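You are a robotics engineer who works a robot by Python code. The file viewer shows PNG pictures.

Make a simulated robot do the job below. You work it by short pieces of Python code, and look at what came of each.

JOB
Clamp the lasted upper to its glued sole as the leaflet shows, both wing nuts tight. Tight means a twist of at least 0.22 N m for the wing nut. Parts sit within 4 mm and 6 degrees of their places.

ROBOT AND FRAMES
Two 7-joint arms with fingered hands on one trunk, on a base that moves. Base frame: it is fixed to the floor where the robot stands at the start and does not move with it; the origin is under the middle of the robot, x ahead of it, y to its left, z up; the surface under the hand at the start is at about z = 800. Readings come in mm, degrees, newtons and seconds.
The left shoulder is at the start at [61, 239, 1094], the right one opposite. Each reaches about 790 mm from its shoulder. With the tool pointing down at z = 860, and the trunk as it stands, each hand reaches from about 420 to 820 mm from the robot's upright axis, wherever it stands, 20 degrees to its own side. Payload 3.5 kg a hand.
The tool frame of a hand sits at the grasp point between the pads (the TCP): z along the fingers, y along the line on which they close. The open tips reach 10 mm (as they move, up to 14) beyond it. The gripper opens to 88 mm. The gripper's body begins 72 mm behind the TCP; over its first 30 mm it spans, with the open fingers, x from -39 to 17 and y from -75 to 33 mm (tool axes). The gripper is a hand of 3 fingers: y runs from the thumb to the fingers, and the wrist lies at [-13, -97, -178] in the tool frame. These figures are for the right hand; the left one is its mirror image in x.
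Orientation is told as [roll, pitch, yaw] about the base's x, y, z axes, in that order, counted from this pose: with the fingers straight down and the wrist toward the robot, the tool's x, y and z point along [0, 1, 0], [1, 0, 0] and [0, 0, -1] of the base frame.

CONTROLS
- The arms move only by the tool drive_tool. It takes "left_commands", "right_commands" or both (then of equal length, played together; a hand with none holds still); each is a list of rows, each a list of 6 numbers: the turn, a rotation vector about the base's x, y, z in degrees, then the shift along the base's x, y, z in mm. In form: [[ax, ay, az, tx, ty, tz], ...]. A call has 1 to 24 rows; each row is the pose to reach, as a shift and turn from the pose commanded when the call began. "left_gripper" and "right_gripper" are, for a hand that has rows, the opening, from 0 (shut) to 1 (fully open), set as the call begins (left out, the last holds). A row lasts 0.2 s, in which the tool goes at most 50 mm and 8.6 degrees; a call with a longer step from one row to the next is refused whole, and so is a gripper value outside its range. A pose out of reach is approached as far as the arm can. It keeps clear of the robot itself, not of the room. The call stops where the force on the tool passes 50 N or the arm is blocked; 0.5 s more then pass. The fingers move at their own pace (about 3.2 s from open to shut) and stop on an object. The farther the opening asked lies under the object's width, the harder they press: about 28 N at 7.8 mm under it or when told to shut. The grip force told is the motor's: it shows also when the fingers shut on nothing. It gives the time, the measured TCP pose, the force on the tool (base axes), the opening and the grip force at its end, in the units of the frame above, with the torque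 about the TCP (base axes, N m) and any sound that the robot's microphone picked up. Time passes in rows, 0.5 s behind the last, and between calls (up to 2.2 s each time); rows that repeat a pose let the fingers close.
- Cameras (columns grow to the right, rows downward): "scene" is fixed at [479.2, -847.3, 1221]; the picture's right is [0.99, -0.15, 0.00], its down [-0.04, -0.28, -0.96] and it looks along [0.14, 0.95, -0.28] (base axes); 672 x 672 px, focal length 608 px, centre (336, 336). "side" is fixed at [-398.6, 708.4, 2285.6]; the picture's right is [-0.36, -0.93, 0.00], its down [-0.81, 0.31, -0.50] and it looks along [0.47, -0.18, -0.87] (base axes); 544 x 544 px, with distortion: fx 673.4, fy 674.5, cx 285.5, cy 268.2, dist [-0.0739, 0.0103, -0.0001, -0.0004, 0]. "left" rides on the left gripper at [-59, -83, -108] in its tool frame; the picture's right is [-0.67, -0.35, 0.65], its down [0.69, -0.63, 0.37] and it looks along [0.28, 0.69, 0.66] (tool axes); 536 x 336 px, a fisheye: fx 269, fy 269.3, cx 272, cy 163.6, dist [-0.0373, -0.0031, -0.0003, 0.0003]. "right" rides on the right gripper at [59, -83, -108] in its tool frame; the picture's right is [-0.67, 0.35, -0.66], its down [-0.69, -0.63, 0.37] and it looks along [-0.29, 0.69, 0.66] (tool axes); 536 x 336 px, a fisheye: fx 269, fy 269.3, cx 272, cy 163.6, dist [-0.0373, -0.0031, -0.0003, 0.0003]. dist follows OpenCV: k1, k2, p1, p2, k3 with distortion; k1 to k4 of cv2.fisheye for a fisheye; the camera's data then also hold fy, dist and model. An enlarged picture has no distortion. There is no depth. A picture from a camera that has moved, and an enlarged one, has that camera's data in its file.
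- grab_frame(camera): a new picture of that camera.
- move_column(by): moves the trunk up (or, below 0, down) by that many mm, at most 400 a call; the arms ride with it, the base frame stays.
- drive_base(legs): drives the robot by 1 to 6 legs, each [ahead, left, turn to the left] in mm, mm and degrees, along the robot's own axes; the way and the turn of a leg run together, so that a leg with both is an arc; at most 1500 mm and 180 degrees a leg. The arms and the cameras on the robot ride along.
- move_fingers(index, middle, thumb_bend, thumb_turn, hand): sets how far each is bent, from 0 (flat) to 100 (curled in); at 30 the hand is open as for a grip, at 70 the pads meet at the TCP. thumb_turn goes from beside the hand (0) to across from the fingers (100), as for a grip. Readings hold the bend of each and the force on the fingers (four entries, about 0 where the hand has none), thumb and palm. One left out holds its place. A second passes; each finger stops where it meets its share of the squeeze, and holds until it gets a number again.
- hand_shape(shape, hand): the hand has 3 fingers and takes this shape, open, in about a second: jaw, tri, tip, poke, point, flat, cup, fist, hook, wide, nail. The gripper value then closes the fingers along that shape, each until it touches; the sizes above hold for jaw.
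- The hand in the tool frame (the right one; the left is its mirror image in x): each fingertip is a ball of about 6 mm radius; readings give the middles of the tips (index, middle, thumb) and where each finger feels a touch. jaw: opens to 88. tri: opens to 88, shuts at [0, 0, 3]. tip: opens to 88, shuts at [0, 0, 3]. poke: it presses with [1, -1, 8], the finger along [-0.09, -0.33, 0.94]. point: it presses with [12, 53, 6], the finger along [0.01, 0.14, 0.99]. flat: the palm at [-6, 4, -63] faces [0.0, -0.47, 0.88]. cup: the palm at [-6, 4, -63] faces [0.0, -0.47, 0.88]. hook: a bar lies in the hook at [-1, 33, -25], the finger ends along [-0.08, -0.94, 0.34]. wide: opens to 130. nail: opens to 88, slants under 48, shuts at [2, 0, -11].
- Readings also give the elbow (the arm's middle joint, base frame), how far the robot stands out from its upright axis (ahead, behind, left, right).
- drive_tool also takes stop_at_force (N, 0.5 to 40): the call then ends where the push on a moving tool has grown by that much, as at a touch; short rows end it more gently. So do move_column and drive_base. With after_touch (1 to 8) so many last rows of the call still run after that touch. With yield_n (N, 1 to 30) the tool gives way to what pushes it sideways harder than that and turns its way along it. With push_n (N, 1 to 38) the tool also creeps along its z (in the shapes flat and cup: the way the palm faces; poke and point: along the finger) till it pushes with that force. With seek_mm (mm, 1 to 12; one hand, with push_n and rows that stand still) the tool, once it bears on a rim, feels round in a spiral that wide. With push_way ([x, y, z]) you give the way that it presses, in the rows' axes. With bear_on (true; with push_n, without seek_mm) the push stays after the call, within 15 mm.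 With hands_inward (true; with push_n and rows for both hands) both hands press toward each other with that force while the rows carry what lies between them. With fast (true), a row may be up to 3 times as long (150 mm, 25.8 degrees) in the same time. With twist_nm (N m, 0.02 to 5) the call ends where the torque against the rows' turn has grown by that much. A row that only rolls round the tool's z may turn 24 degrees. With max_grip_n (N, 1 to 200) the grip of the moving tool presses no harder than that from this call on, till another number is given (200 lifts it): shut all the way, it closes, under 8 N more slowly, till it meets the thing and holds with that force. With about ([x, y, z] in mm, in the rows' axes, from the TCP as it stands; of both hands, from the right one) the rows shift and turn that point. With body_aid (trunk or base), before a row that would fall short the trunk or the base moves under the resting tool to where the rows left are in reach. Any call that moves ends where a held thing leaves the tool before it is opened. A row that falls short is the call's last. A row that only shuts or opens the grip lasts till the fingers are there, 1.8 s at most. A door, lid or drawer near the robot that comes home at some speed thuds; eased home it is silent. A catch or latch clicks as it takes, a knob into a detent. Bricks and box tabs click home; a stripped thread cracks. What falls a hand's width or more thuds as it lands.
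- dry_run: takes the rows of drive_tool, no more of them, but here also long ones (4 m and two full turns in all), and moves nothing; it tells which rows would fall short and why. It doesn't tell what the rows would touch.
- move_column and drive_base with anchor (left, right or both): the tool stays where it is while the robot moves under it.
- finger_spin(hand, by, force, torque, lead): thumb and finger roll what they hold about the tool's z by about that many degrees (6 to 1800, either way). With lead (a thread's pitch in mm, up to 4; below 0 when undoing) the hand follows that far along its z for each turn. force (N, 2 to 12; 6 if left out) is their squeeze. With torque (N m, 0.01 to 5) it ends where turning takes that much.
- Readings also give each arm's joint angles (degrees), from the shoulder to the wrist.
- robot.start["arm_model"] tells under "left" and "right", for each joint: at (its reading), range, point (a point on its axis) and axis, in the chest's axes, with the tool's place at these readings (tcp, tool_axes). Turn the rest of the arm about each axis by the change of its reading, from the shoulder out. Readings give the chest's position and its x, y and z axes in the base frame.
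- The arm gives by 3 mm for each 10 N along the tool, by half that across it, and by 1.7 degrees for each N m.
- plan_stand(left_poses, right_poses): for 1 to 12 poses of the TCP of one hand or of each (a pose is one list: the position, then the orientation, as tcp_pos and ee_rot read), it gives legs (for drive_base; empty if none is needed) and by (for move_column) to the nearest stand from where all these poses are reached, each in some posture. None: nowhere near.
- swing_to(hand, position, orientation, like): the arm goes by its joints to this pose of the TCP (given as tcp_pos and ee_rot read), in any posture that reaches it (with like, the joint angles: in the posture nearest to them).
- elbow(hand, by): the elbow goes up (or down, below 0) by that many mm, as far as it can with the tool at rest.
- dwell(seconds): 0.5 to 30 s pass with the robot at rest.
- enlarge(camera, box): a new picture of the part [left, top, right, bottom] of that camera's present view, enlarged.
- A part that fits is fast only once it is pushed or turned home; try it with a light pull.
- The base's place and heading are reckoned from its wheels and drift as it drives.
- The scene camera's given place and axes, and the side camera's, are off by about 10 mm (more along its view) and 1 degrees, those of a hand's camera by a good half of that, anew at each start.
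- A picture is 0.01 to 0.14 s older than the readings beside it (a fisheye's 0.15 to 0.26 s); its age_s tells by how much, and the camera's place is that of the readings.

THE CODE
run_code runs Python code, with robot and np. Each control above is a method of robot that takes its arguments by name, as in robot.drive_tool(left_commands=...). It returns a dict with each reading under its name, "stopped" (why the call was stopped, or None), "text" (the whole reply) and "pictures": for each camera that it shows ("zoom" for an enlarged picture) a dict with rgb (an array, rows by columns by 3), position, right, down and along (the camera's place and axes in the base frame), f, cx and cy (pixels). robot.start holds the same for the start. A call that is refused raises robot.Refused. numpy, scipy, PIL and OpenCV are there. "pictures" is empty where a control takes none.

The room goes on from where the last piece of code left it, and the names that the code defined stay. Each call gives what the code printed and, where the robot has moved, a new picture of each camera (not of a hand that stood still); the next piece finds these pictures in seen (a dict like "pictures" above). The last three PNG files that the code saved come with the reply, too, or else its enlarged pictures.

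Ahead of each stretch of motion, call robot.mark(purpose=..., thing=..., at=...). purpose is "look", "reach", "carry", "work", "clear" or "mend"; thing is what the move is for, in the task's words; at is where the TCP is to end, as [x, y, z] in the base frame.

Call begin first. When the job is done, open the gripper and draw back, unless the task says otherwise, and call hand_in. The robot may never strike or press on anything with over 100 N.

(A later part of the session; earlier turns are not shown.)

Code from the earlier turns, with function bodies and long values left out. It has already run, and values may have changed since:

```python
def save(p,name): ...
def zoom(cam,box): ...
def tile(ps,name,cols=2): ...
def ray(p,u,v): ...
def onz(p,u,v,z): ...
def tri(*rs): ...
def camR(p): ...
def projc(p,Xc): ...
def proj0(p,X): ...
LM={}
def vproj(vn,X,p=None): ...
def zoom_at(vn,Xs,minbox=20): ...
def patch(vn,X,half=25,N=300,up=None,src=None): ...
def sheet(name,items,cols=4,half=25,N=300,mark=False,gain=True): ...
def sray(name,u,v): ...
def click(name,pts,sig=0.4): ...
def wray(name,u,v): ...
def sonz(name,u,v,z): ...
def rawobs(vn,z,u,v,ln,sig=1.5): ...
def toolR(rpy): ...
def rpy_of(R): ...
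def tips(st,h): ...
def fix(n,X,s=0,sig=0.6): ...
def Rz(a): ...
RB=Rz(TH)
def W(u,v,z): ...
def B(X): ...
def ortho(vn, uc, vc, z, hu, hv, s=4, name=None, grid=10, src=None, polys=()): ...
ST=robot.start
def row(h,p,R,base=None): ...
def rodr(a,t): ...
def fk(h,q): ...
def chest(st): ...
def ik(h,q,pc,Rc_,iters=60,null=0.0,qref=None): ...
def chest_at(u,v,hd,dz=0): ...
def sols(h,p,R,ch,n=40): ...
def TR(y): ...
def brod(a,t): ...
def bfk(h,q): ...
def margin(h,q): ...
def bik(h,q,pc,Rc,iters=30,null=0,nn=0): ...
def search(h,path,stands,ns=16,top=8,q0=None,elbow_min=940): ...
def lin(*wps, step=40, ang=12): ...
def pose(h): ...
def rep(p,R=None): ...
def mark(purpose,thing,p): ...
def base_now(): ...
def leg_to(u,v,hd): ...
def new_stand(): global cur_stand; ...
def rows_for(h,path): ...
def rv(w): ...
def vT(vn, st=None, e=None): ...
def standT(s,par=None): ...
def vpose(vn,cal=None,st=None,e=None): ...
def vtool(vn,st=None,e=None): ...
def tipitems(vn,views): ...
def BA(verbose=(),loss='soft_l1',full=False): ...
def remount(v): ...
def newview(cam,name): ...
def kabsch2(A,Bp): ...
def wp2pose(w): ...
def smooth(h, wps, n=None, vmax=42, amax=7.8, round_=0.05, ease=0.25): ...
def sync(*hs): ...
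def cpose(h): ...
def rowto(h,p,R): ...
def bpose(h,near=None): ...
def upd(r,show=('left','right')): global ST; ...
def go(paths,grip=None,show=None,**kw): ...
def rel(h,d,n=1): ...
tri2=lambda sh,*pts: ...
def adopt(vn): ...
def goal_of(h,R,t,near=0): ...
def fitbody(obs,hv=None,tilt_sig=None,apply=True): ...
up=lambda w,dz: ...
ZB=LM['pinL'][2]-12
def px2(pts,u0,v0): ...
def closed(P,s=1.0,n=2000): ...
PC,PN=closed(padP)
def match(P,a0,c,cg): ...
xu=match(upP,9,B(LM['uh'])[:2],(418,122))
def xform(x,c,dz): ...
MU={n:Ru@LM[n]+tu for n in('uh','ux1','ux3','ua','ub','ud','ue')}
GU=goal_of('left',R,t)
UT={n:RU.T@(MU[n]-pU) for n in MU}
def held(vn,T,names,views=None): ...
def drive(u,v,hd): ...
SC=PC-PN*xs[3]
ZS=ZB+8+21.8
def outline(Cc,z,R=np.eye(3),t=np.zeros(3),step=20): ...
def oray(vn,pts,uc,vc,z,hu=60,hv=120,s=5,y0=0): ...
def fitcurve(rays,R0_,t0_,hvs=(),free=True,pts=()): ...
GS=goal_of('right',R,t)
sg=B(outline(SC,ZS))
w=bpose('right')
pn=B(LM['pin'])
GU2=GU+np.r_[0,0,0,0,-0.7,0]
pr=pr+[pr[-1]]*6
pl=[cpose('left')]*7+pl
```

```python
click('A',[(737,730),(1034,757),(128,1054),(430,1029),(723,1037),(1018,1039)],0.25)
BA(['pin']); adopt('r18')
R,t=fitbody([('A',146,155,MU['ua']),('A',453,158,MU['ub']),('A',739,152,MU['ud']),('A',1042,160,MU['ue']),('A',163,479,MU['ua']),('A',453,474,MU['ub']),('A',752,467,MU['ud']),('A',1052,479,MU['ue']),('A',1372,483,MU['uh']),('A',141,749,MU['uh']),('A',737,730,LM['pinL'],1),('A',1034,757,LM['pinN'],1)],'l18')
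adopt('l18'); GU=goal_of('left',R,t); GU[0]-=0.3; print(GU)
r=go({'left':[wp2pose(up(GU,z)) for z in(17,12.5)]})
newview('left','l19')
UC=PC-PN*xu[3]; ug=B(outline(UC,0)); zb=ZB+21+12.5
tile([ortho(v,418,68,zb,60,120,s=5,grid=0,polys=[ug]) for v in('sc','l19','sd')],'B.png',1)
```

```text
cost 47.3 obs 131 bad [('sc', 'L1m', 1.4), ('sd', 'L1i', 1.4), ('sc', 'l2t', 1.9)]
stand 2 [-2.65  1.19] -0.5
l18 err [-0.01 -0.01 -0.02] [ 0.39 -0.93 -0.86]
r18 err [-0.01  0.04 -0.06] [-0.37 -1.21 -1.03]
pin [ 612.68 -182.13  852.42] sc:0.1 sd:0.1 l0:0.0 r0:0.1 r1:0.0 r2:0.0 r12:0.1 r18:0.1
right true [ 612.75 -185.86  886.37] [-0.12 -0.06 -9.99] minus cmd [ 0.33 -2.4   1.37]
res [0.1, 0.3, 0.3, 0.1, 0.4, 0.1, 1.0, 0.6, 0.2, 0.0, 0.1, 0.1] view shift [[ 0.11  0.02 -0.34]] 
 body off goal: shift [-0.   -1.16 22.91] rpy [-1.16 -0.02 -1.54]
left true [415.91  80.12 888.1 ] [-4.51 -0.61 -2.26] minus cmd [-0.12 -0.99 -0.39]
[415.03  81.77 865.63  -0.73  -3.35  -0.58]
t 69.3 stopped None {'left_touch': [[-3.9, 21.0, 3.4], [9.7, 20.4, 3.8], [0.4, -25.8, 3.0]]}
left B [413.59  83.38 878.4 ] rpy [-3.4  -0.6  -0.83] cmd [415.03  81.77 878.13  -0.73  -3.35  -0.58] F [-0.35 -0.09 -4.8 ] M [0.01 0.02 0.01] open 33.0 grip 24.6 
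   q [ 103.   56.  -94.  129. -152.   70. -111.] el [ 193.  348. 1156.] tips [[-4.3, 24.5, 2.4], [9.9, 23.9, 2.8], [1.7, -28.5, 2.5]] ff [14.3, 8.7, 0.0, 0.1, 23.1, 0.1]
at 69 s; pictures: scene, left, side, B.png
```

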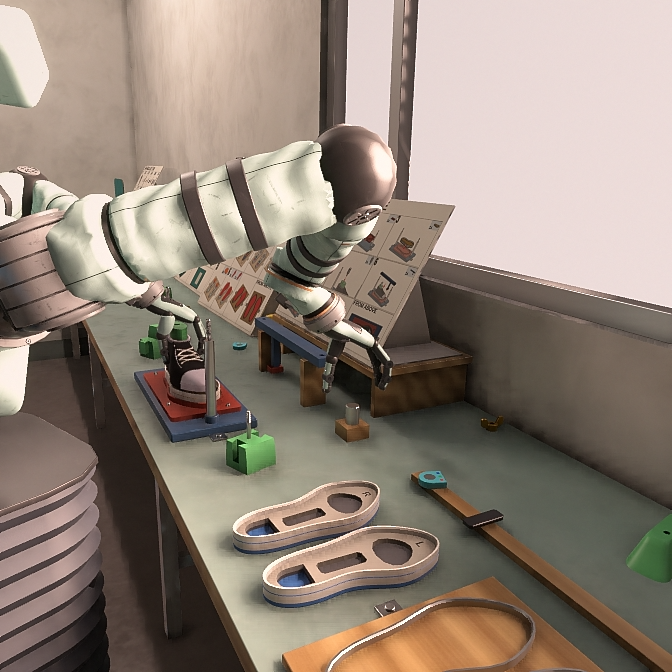

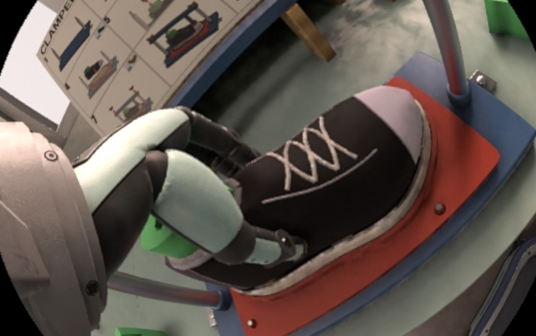

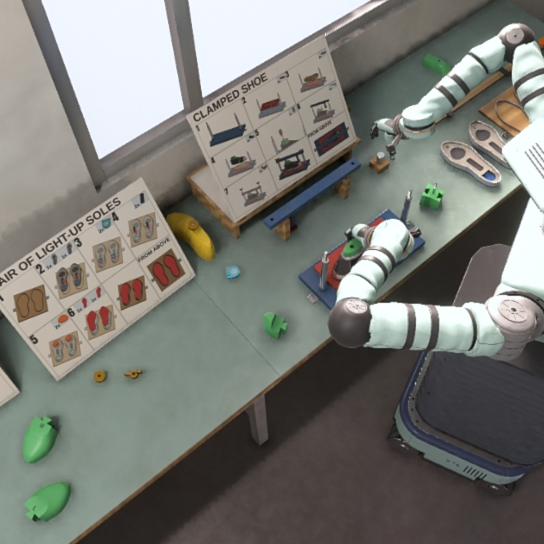

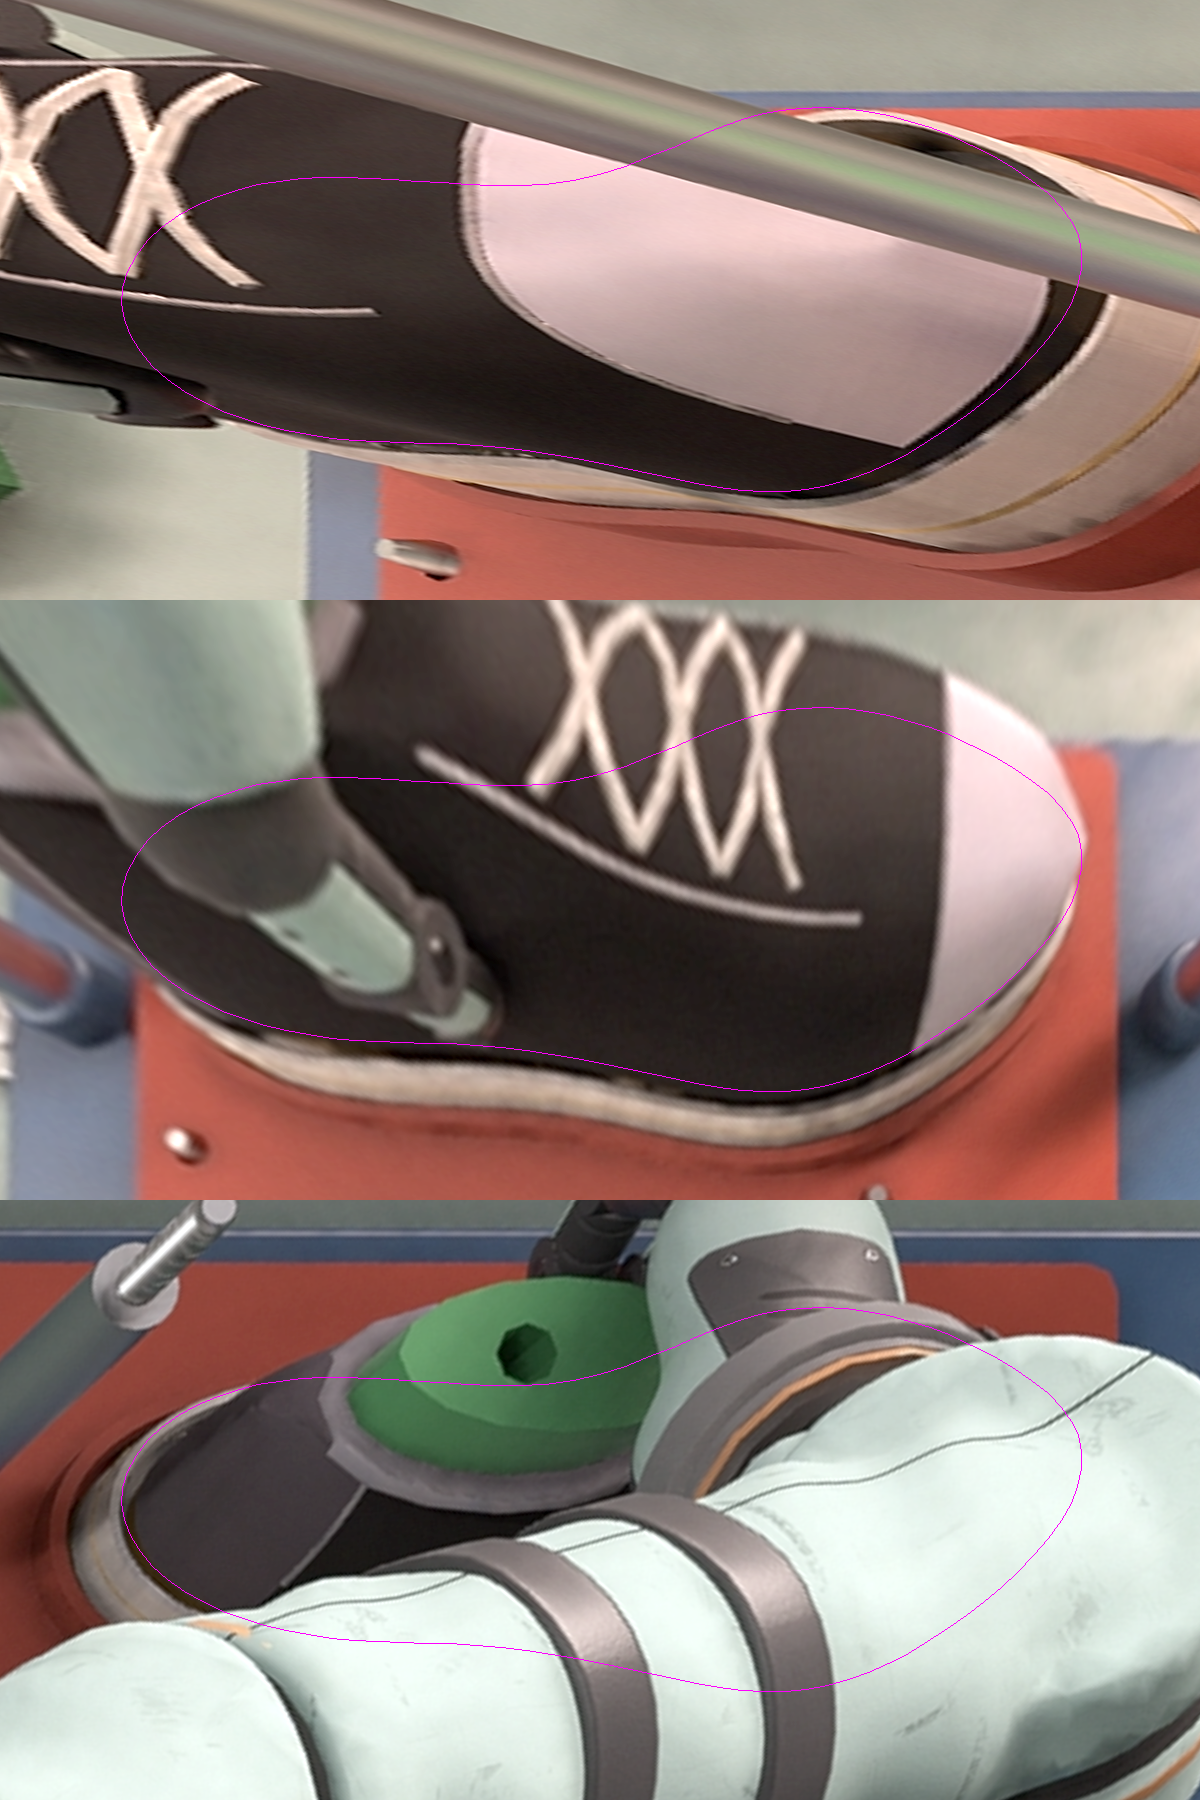

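```python
r=go({'left':[wp2pose(up(GU,z)) for z in(9,5.5,3,1,-0.7,-2)]},stop_at_force=9)
newview('left','l20')
sheet('A',[(v,n,MU[n]) for v in('l20','sc') for n in('ua','ub','ud','ue','uh')]+[('sd','uh',MU['uh'])]+[('l20',n) for n in('pinL','pinN')]+[('sd','heel',W(417,162,848)),('sc','toe',W(410,-20,848))],half=15,mark=True,cols=5)
```

```text
t 70.7 stopped stopped in row 4 (left hand): the force on the tool changed by as much as was asked; the commanded pose now lies on the row's line, as far along as the tool got {'left_touch': [[-3.9, 22.0, 4.4], [9.6, 20.7, 3.6], [2.2, -24.9, 2.2]], 'stopped in row 4 (left hand)': "the force on the tool changed by as much as was asked; the commanded pose now lies on the row's line, as far along as the tool got"}
left B [415.25  83.85 873.9 ] rpy [-3.4  -0.6  -0.73] cmd [415.25  83.85 873.9   -0.73  -3.4   -0.6 ] F [ 2.84 -0.35 -1.9 ] M [-0.03 -0.03  0.04] open 33.0 grip 24.7 
   q [ 102.   55.  -94.  128. -153.   70. -110.] el [ 193.  348. 1152.] tips [[-4.4, 23.8, 3.8], [10.3, 25.1, 3.6], [1.4, -28.0, 2.5]] ff [16.7, 10.0, 0.0, 0.0, 23.8, 0.1]
at 71 s; pictures: scene, left, side, A.png
```

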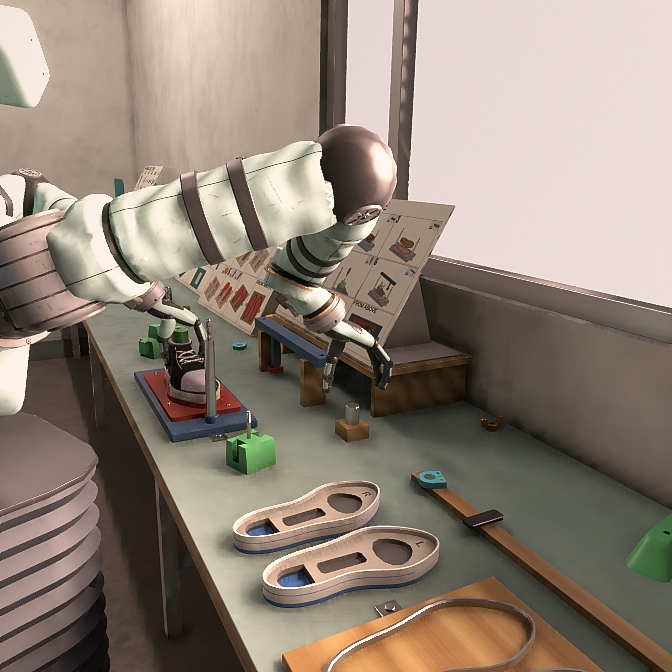

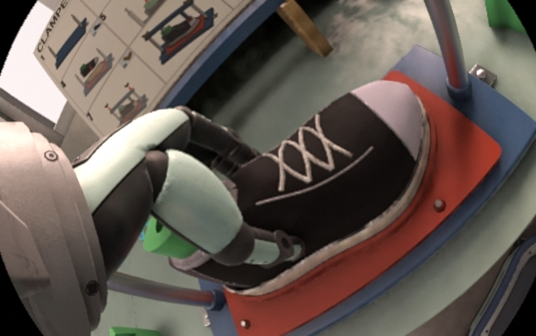

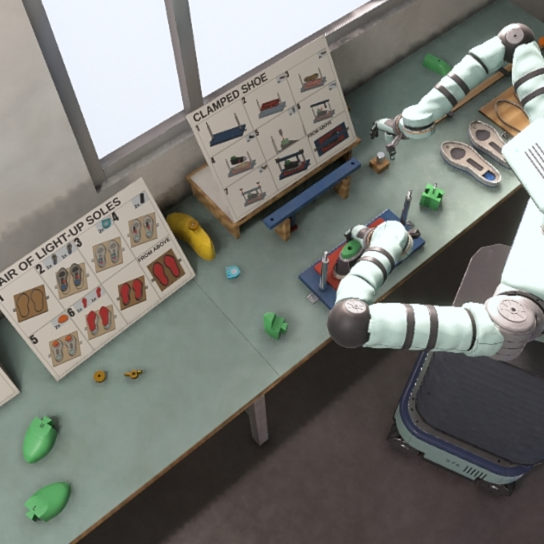

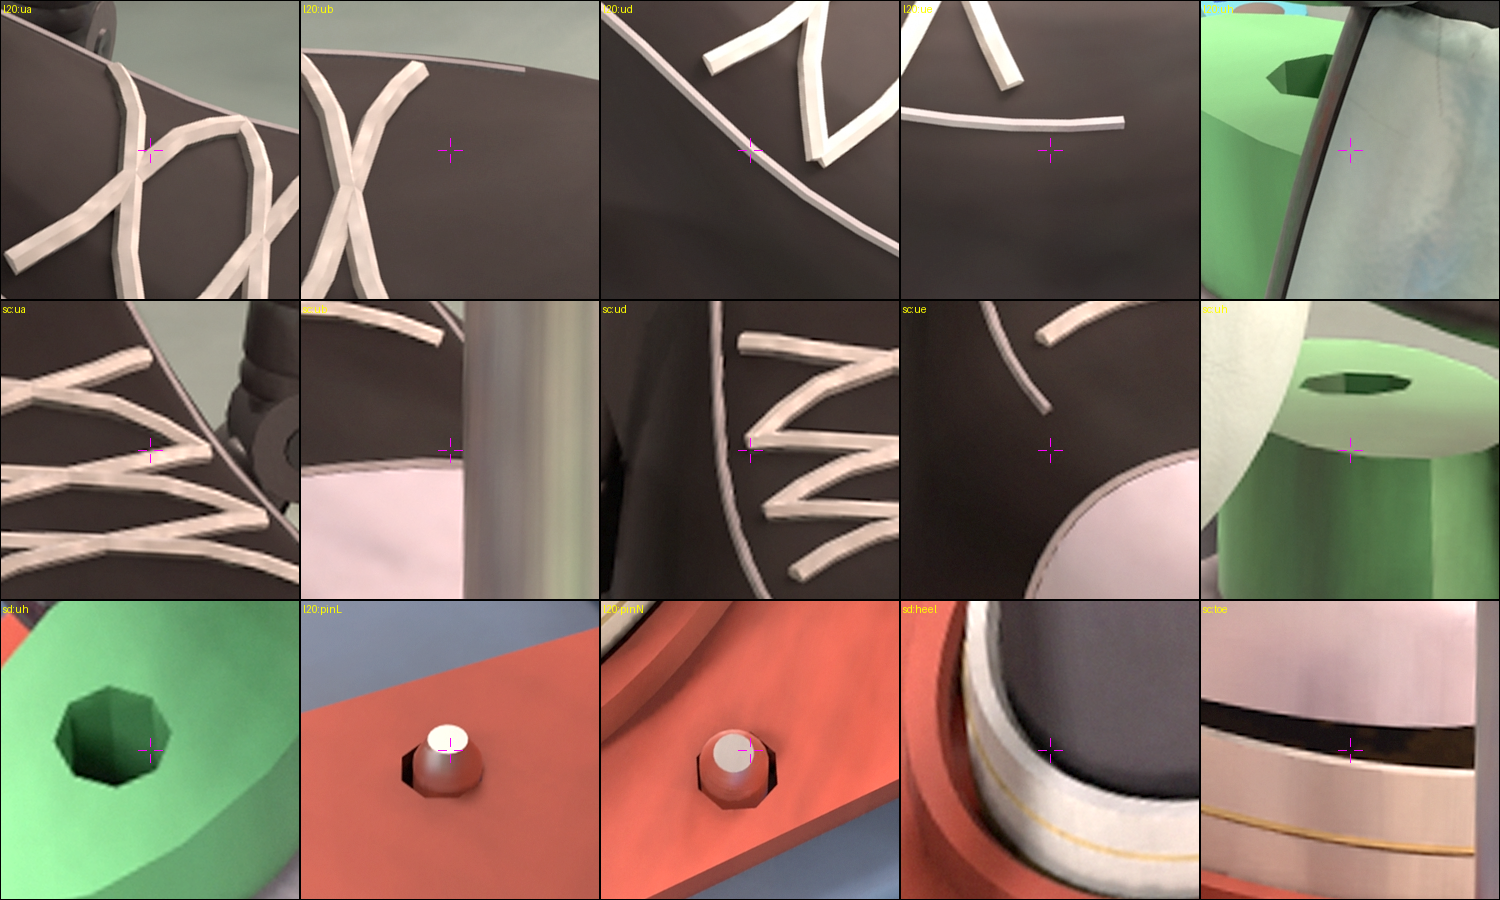

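```python
R,t=fitbody([('A',113,65,MU['ua']),('A',423,66,MU['ub']),('A',708,65,MU['ud']),('A',1013,85,MU['ue']),('A',150,355,MU['ua']),('A',441,338,MU['ub']),('A',741,341,MU['ud']),('A',1042,339,MU['ue']),('A',1355,383,MU['uh']),('A',113,736,MU['uh']),('A',447,740,LM['pinL'],1),('A',733,753,LM['pinN'],1)],'l20')
adopt('l20'); print(goal_of('left',R,t))
ub=B(outline(UC,ZB+21,R,t,step=100)); print(ub.round(1).tolist())
sheet('B',[('l20','n%d'%v,W(u,v,848)) for u,v in((392,135),(387,100),(383,68),(378,40),(383,10),(402,-15))]+[('sc','near',W(380,40,848)),('sc','far',W(457,25,848)),('sd','far',W(440,140,848))],half=20,N=400,cols=3)
```

```text
res [0.1, 0.3, 0.4, 0.2, 0.5, 0.0, 1.0, 0.6, 0.2, 0.1, 0.2, 0.2] view shift [[-0.3  -1.53 -0.16]] 
 body off goal: shift [0.12 2.44 9.66] rpy [-3.28  0.5  -1.03]
left true [414.93  82.33 873.74] [-3.4  -0.6  -0.73] minus cmd [-0.32 -1.53 -0.16]
[414.66  81.22 865.26   0.24  -0.12  -1.11]
[[418.8, 163.0, 841.4], [433.8, 154.7, 841.8], [442.0, 135.4, 842.8], [442.9, 113.0, 844.1], [441.1, 88.5, 845.5], [444.4, 61.9, 847.0], [453.1, 39.1, 848.2], [455.1, 17.9, 849.4], [449.4, -3.2, 850.7], [437.5, -22.4, 851.9], [422.3, -28.7, 852.4], [405.1, -18.9, 852.0], [390.8, -1.4, 851.1], [381.0, 18.5, 850.1], [379.3, 39.9, 848.9], [384.0, 63.0, 847.5], [388.6, 87.6, 846.0], [390.2, 112.5, 844.6], [393.9, 134.9, 843.3], [403.4, 154.2, 842.1], [418.8, 163.0, 841.4]]
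at 71 s; pictures: B.png
```

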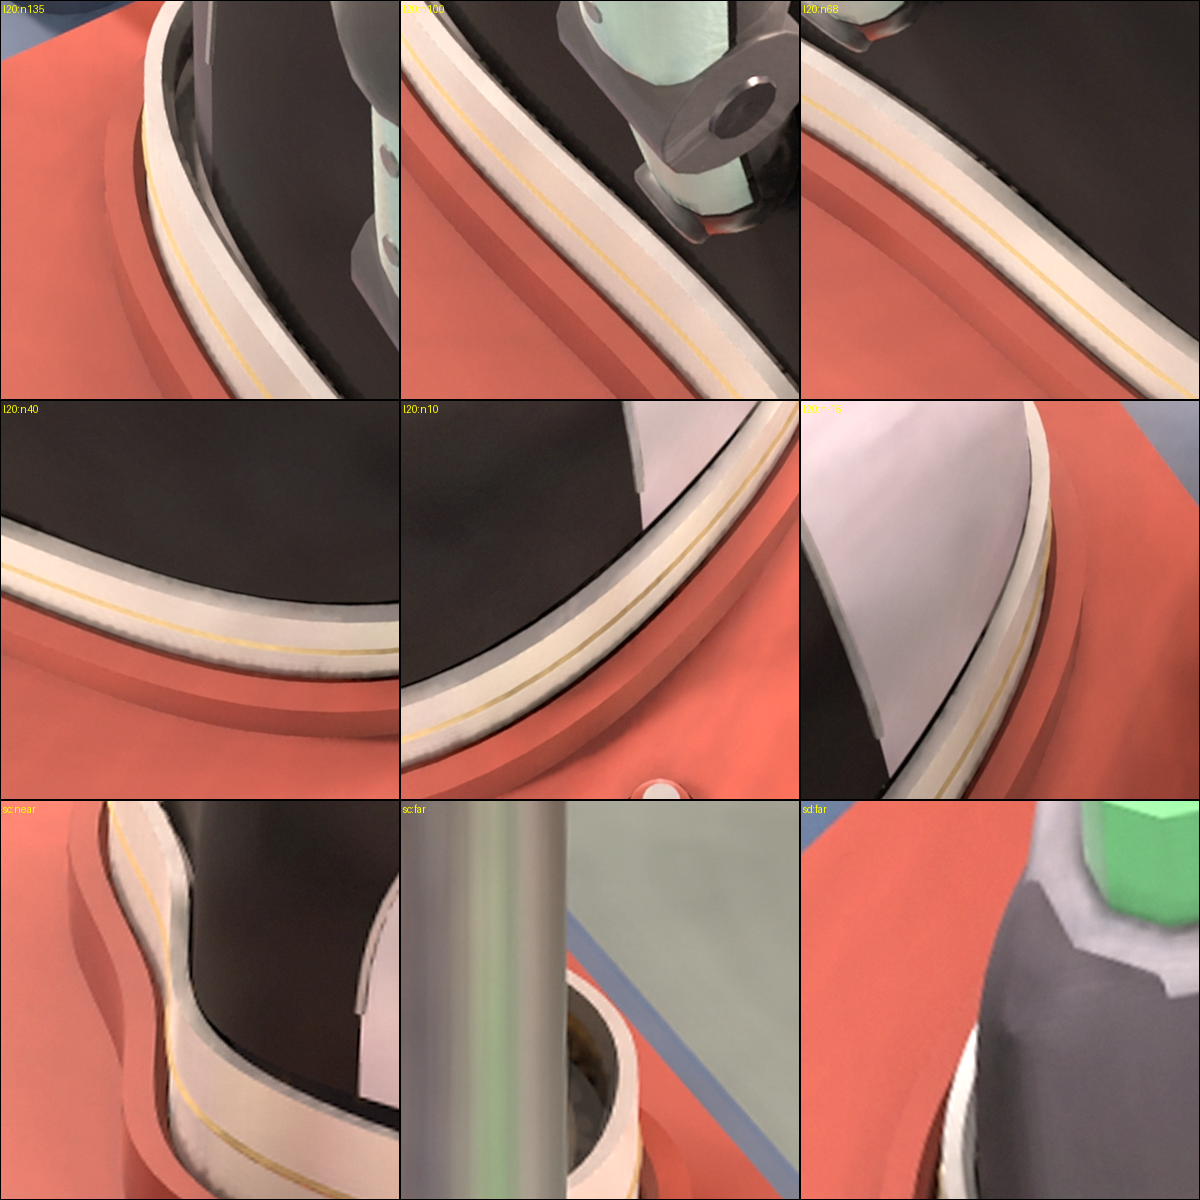

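```python
rows=[(415.5,82,874,0.4,-3.0,-0.9),(415.5,81.7,871.5,0.4,-2.2,-1.1),(415.4,81.4,869,0.35,-1.4,-1.1),(415.3,81.3,867,0.3,-0.8,-1.1),(415.3,81.3,865,0.3,-0.6,-1.1),(415.3,81.3,863.5,0.3,-0.6,-1.1)]
r=go({'left':[wp2pose(w) for w in rows]},stop_at_force=9)
newview('left','l21')
sheet('A',[(v,n,MU[n]) for v in('l21','sc') for n in('ua','ub','ud','ue','uh')]+[('sd','uh',MU['uh'])]+[('l21',n) for n in('pinL','pinN')]+[('sd','heel',W(417,162,848)),('sc','toe',W(410,-20,848))],half=15,mark=True,cols=5)
```

```text
t 72.5 stopped stopped in row 6 (left hand): the force on the tool changed by as much as was asked; the commanded pose now lies on the row's line, as far along as the tool got {'left_touch': [[-3.5, 22.5, 4.7], [10.0, 20.8, 3.8], [0.8, -25.5, 3.4]], 'stopped in row 6 (left hand)': "the force on the tool changed by as much as was asked; the commanded pose now lies on the row's line, as far along as the tool got"}
left B [414.83  80.61 870.  ] rpy [-0.9  -1.1   0.67] cmd [414.83  80.61 870.     0.67  -0.9   -1.1 ] F [ 0.43  1.54 -1.8 ] M [0.01 0.06 0.03] open 33.5 grip 24.6 
   q [ 103.   53.  -96.  128. -156.   74. -109.] el [ 204.  340. 1154.] tips [[-4.4, 23.8, 3.8], [9.8, 24.2, 2.4], [0.7, -27.8, 2.3]] ff [15.7, 8.9, 0.1, 0.0, 24.8, 0.0]
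at 72 s; pictures: scene, left, side, A.png
```

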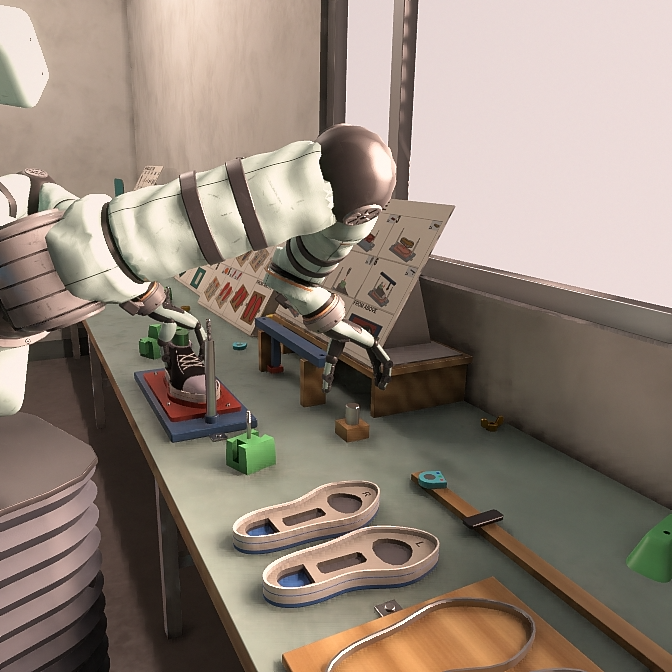

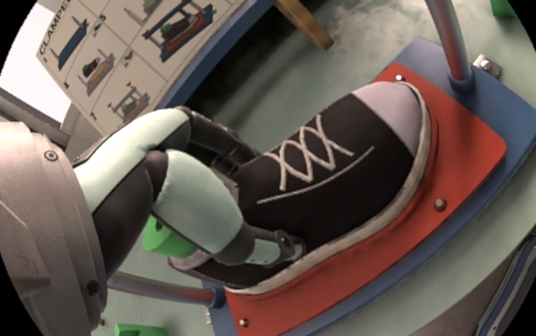

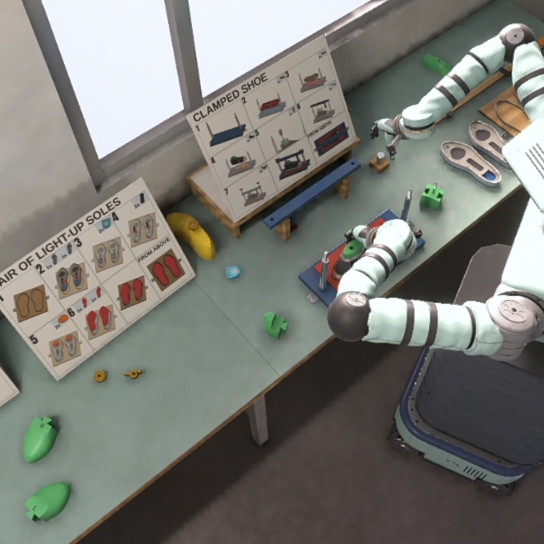

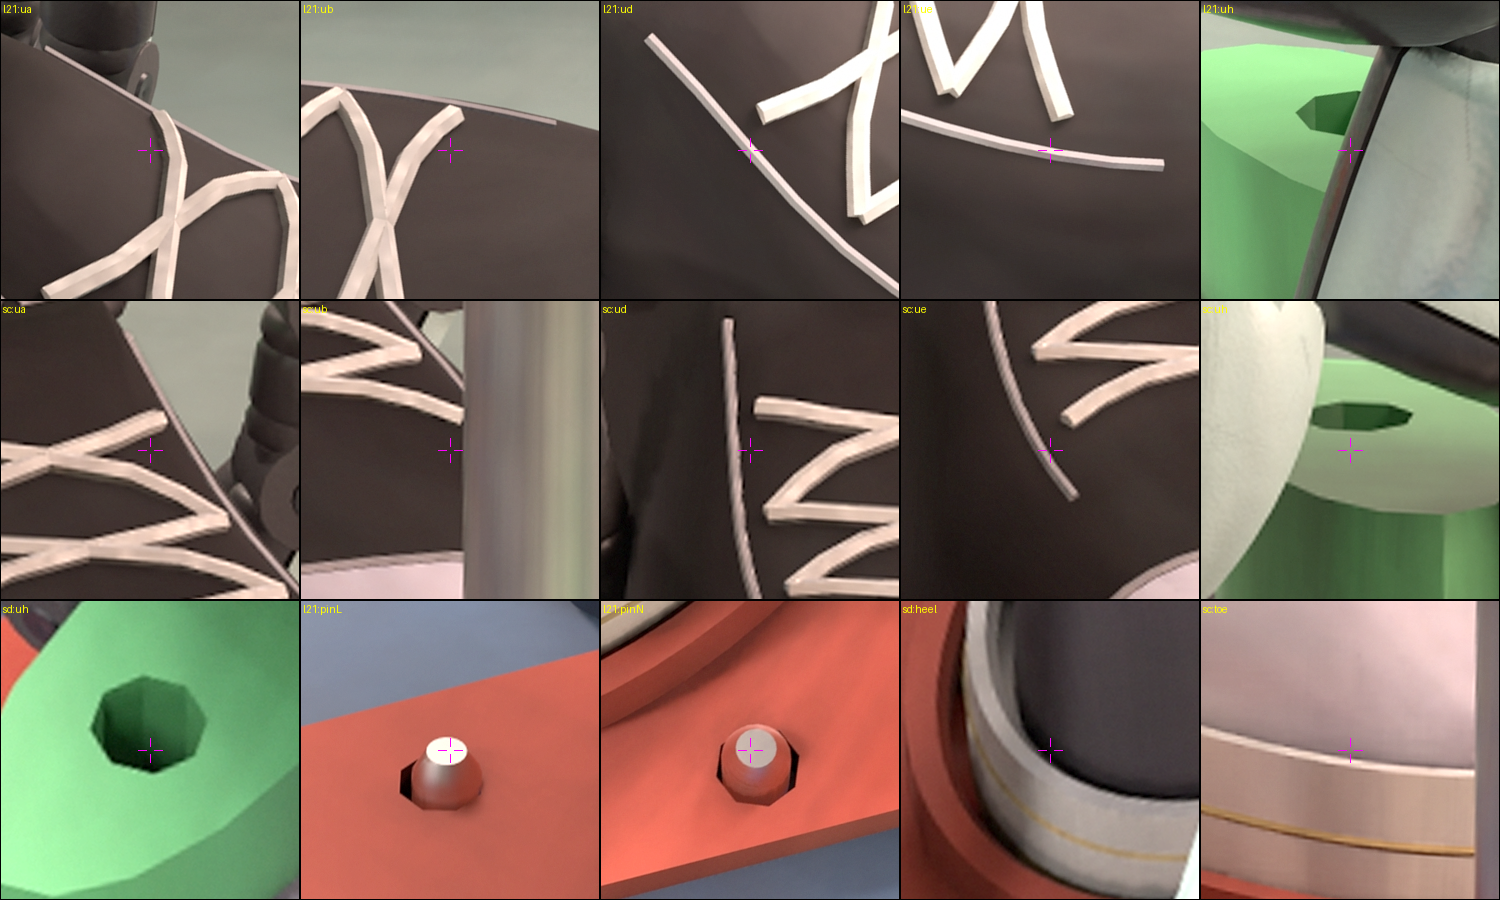

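```python
R,t=fitbody([('A',159,113,MU['ua']),('A',459,111,MU['ub']),('A',761,114,MU['ud']),('A',1063,118,MU['ue']),('A',165,418,MU['ua']),('A',757,406,MU['ud']),('A',1067,420,MU['ue']),('A',1357,416,MU['uh']),('A',149,724,MU['uh']),('A',446,751,LM['pinL'],1),('A',756,748,LM['pinN'],1)],'l21')
adopt('l21')
mark('work','lasted upper',W(415,81.5,867))
r=go({'left':rel('left',(0,0.3,-3.2),3)})
sheet('A',[('sc',n,MU[n]) for n in('ua','ud','ue','uh')]+[('sd','uh',MU['uh'])],half=15,mark=True,cols=5)
```

```text
res [0.1, 0.2, 0.3, 0.2, 0.4, 1.0, 0.6, 0.2, 0.1, 0.3, 0.2] view shift [[ 0.47  0.55 -0.85]] 
 body off goal: shift [ 1.07 -0.42  3.72] rpy [0.11 0.59 0.74]
left true [415.3   81.15 869.15] [-0.9  -1.1   0.67] minus cmd [ 0.47  0.54 -0.85]
t 73.2 stopped None {'left_touch': [[-3.5, 22.7, 3.9], [10.1, 21.3, 3.3], [1.2, -25.0, 2.9]]}
left B [415.01  81.71 869.  ] rpy [-0.9  -1.1   0.57] cmd [415.3   81.45 865.95   0.67  -0.9   -1.1 ] F [-0.49  1.65  5.6 ] M [0.03 0.14 0.04] open 33.6 grip 25.0 
   q [ 103.   53.  -96.  128. -156.   74. -109.] el [ 205.  339. 1153.] tips [[-4.4, 23.8, 3.8], [10.4, 25.0, 3.2], [0.7, -27.8, 2.3]] ff [16.5, 9.6, 0.0, 0.0, 25.9, 0.0]
at 73 s; pictures: scene, side, A.png
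```

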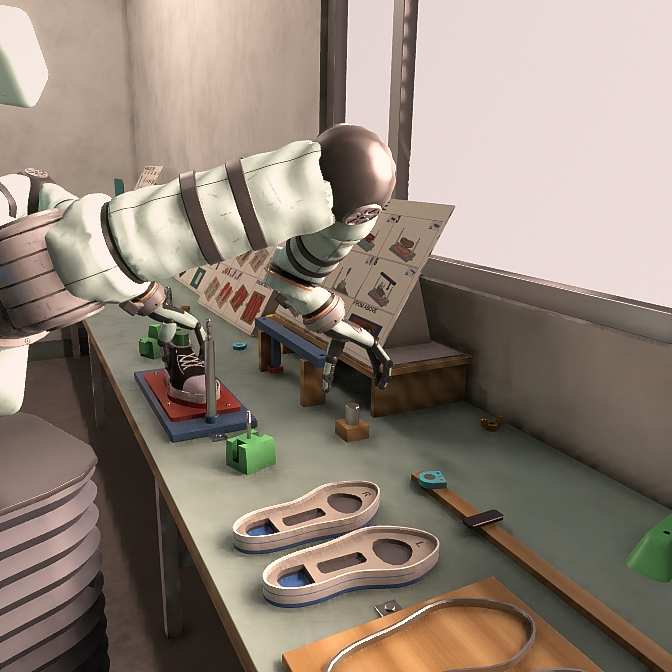

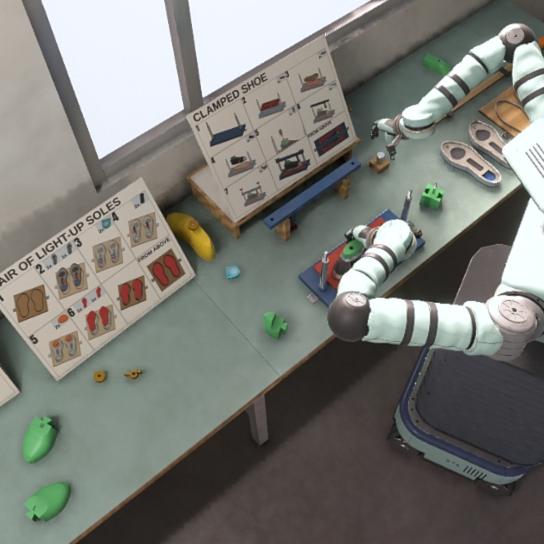

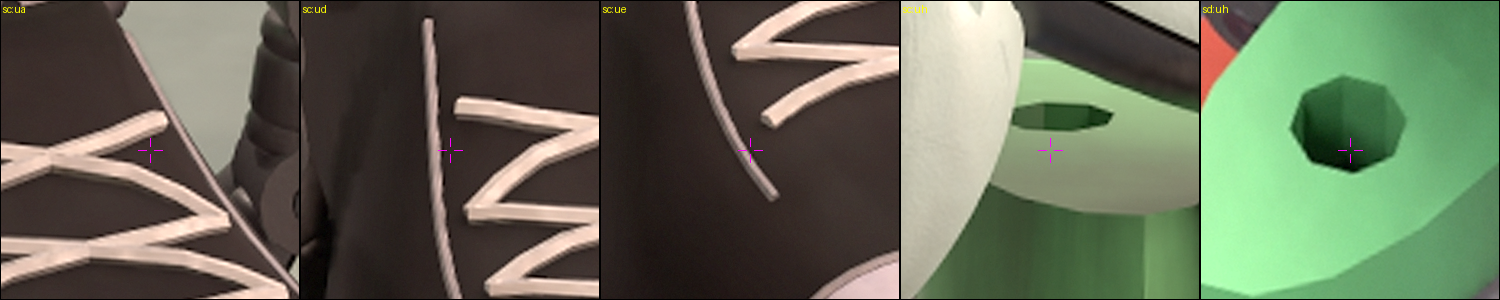

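```python
mark('clear','lasted upper',W(430,400,1035))
r=go({'left':rel('left',(0,0,2.5),1)},grip={'left':66/88},show=())
if ST['left_opening']<60: r=go({'left':rel('left',(0,0,0),1)*2},show=())
print(ST['left_opening'])
w=bpose('left'); pn=B(LM['pin'])
gp=pn+Rz(-10)@np.array([0,2,0]); gp[2]=pn[2]-9
pl=smooth('left',[(w[0],w[1],960,1),(425,110,1030,3),(440,250,1040,14),(430,400,1035,25)],n=15)
pr=[cpose('right')]*7+smooth('right',[(gp[0],gp[1],870,-10),(*gp,-10)],n=8)
print(robot.dry_run(right_commands=rows_for('right',pr),left_commands=rows_for('left',pl))['text'])
mark('reach','steel pin',W(*gp))
r=go({'left':pl,'right':pr},grip={'right':38/88})
newview('right','r22')
LM['uh2']=MU['uh']+W(0.8,-0.4,3.8); LM['shL']=LM['postL']-[0,0,31]; LM['shR']=LM['postR']-[0,0,31]
sheet('A',[('sc','uh2'),('sd','uh2'),('sc','shL'),('sc','shR'),('r22','pin'),('r22','beamR'),('r22','lfBR'),('sc','pin')],half=15,mark=True,cols=4)
ortho('sd',418,68,ZS+1.2,60,120,s=5,grid=0,polys=[sg],name='B.png');
```

```text
t 73.9 stopped None {'left_touch': [[-4.3, 21.3, 3.8], None, [0.4, -25.9, 2.8]]}
t 74.5 stopped None {'left_mean force': [-0.07, 0.13, -0.05], 'right_mean force': [0.23, -0.09, -0.17]}
67.9
every row is in reach
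left fingertips at the last pose, as now bent (base frame): [[303.0, 544.0, 1031.0], [293.0, 554.0, 1031.0], [243.0, 492.0, 1033.0]]
right fingertips at the last pose, as now bent (base frame): [[680.0, 49.0, 840.0], [683.0, 35.0, 841.0], [595.0, 29.0, 841.0]]
t 78.7 stopped None {}
left B [ 430.72  402.8  1035.1 ] rpy [ 0.5  -0.2  24.57] cmd [ 430.  400. 1035.   25.    0.    0.] F [ 0.38 -0.13  0.9 ] M [ 0.01  0.01 -0.04] open 67.7 grip 0.0 
   q [ 111.   86.  -89.   98. -115.   71. -158.] el [  45.  395. 1209.] tips [[-5.5, 39.2, 3.5], [8.8, 39.1, 3.2], [-0.1, -39.9, 3.2]] ff [0.0, 0.1, 0.0, 0.0, 0.0, 0.0]
right B [ 611.47 -177.69  843.3 ] rpy [-0.1  -0.1  -9.93] cmd [ 613.02 -180.16  843.42  -10.      0.      0.  ] F [-0.2  -0.57 -0.7 ] M [-0.02  0.03 -0.02] open 37.3 grip 0.0 
   q [ 109.   70. -115.  117. -150.   80.  -85.] el [ 473. -409. 1186.] tips [[5.0, 24.2, 2.7], [-9.0, 24.5, 2.7], [-0.1, -26.1, 3.6]] ff [0.0, 0.0, 0.0, 0.0, 0.0, 0.1]
at 79 s; pictures: scene, right, left, side, A.png, B.png
```

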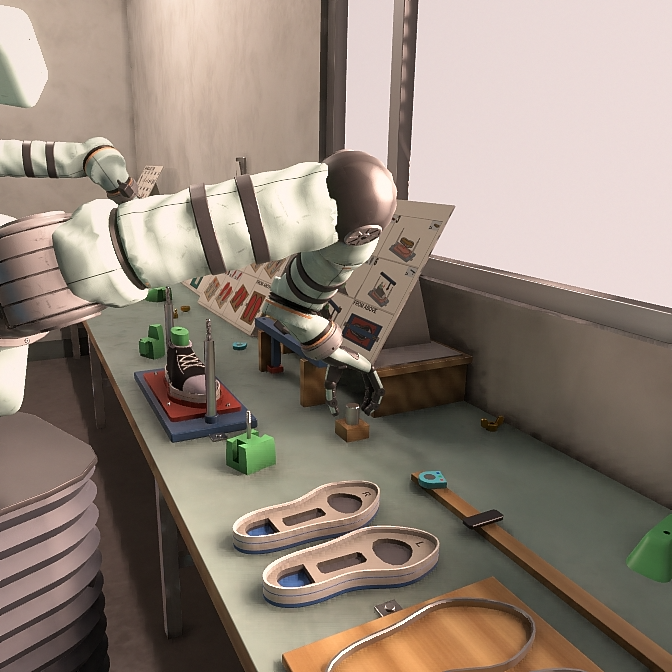

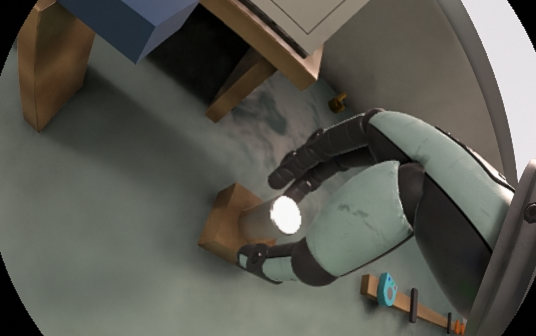

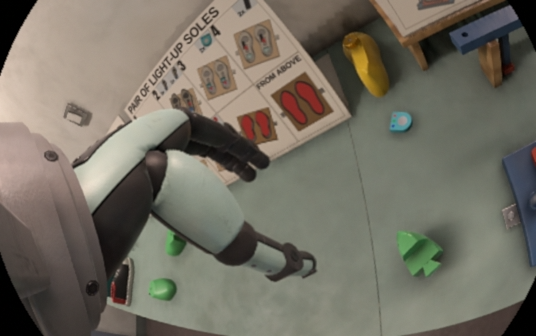

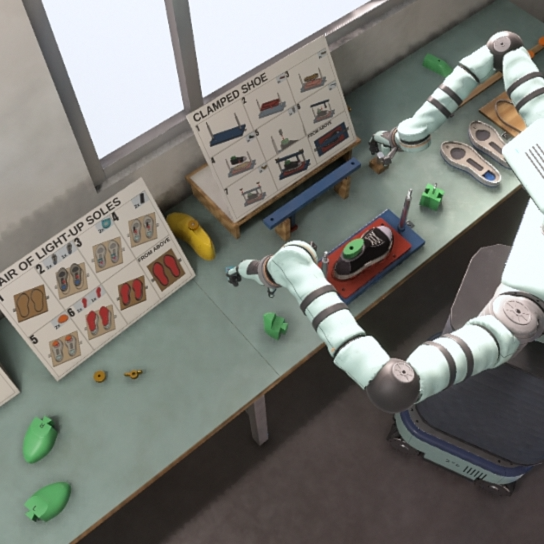

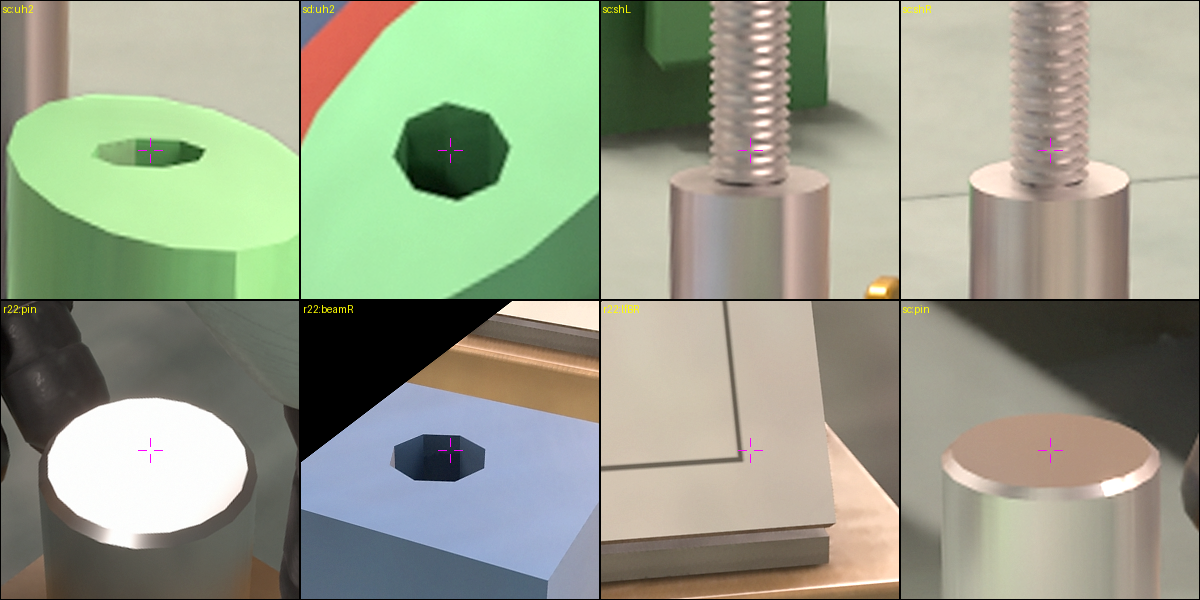

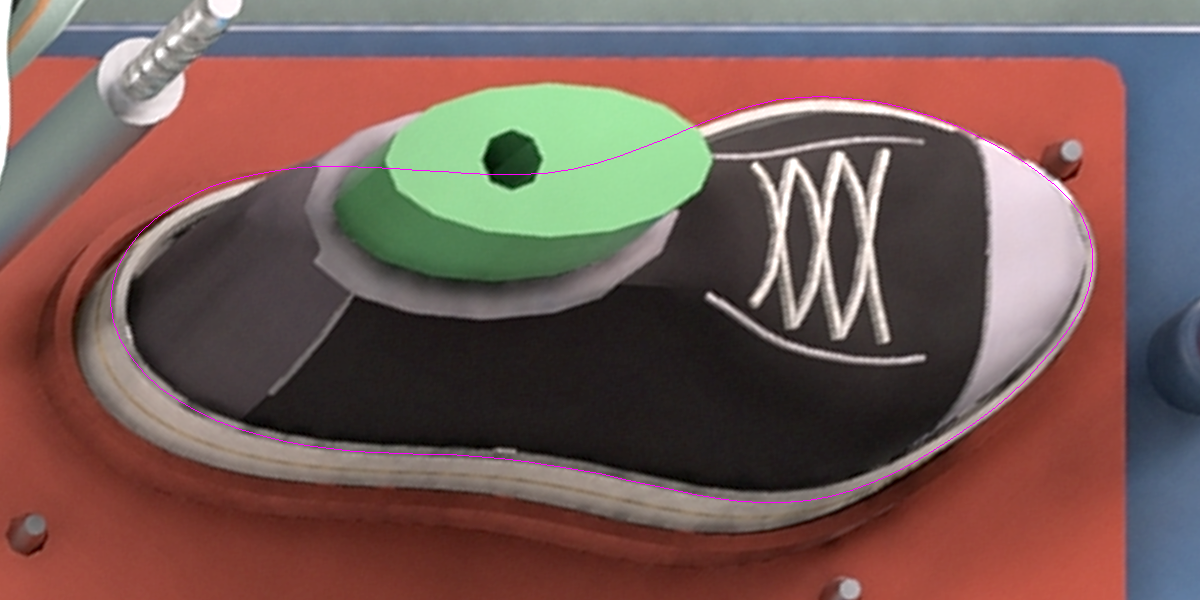

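```python
click('A',[(149,153),(452,151),(148,466),(438,458),(741,459)],0.2)
BA(['uh2','pin','postL','postR']); adopt('r22')
pn=B(LM['pin']); gp=pn+Rz(-10)@np.array([0,1.5,0]); gp[2]=pn[2]-9
r=go({'right':[wp2pose((*gp,-10))]},show=())
r=go({'right':rel('right',(0,0,0),1)},grip={'right':0},max_grip_n=12)
newview('right','r23')
sheet('A',[('r23','pin'),('r23','beamR'),('r23','lfBR'),('sc','pin')],half=15,mark=True,cols=4)
```

```text
cost 48.3 obs 136 bad [('sc', 'L1m', 1.4), ('sd', 'L1i', 1.3), ('sc', 'l2t', 1.9)]
stand 2 [-2.45  0.96] -0.5
r18 err [-0.01  0.04 -0.06] [-0.54 -0.94 -1.14]
r22 err [-0.01  0.01  0.01] [ 0.52 -0.79  0.71]
uh2 [415.98 121.96 920.85] sc:0.0 sd:0.0
pin [ 612.64 -182.1   852.29] sc:0.1 sd:0.1 l0:0.0 r0:0.0 r1:0.0 r2:0.1 r12:0.0 r18:0.0 r22:0.1
postL [418.14 205.93 985.29] sc:0.1 sd:0.1 l0:0.1 l12:0.1
postR [417.95 -70.09 985.32] sc:0.1 sd:0.0 l0:0.0 r0:0.1 r2:0.0
right true [ 612.11 -178.71  844.01] [-0.12 -0.09 -9.92] minus cmd [-1.04  1.67  0.58]
t 79.1 stopped None {}
t 80.7 stopped None {'left_mean force': [-0.2, 0.09, -0.22], 'right_mean force': [0.19, -0.01, 0.28], 'right_touch': [[3.8, 8.1, 3.5], [-7.3, 9.5, 3.5], [-0.8, -10.1, 2.3]]}
right B [ 613.53 -179.35  842.6 ] rpy [-0.1  -0.1  -9.93] cmd [ 612.9  -180.62  843.29  -10.      0.      0.  ] F [0.13 0.38 0.1 ] M [-0.01 -0.04  0.01] open 16.8 grip 11.7 
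   q [ 109.   71. -115.  117. -150.   79.  -85.] el [ 478. -409. 1186.] tips [[5.1, 11.6, 4.1], [-9.1, 14.0, 3.2], [0.4, -14.6, 1.7]] ff [6.5, 3.4, 0.0, 0.0, 10.0, 0.1]
at 81 s; pictures: scene, right, side, A.png
```

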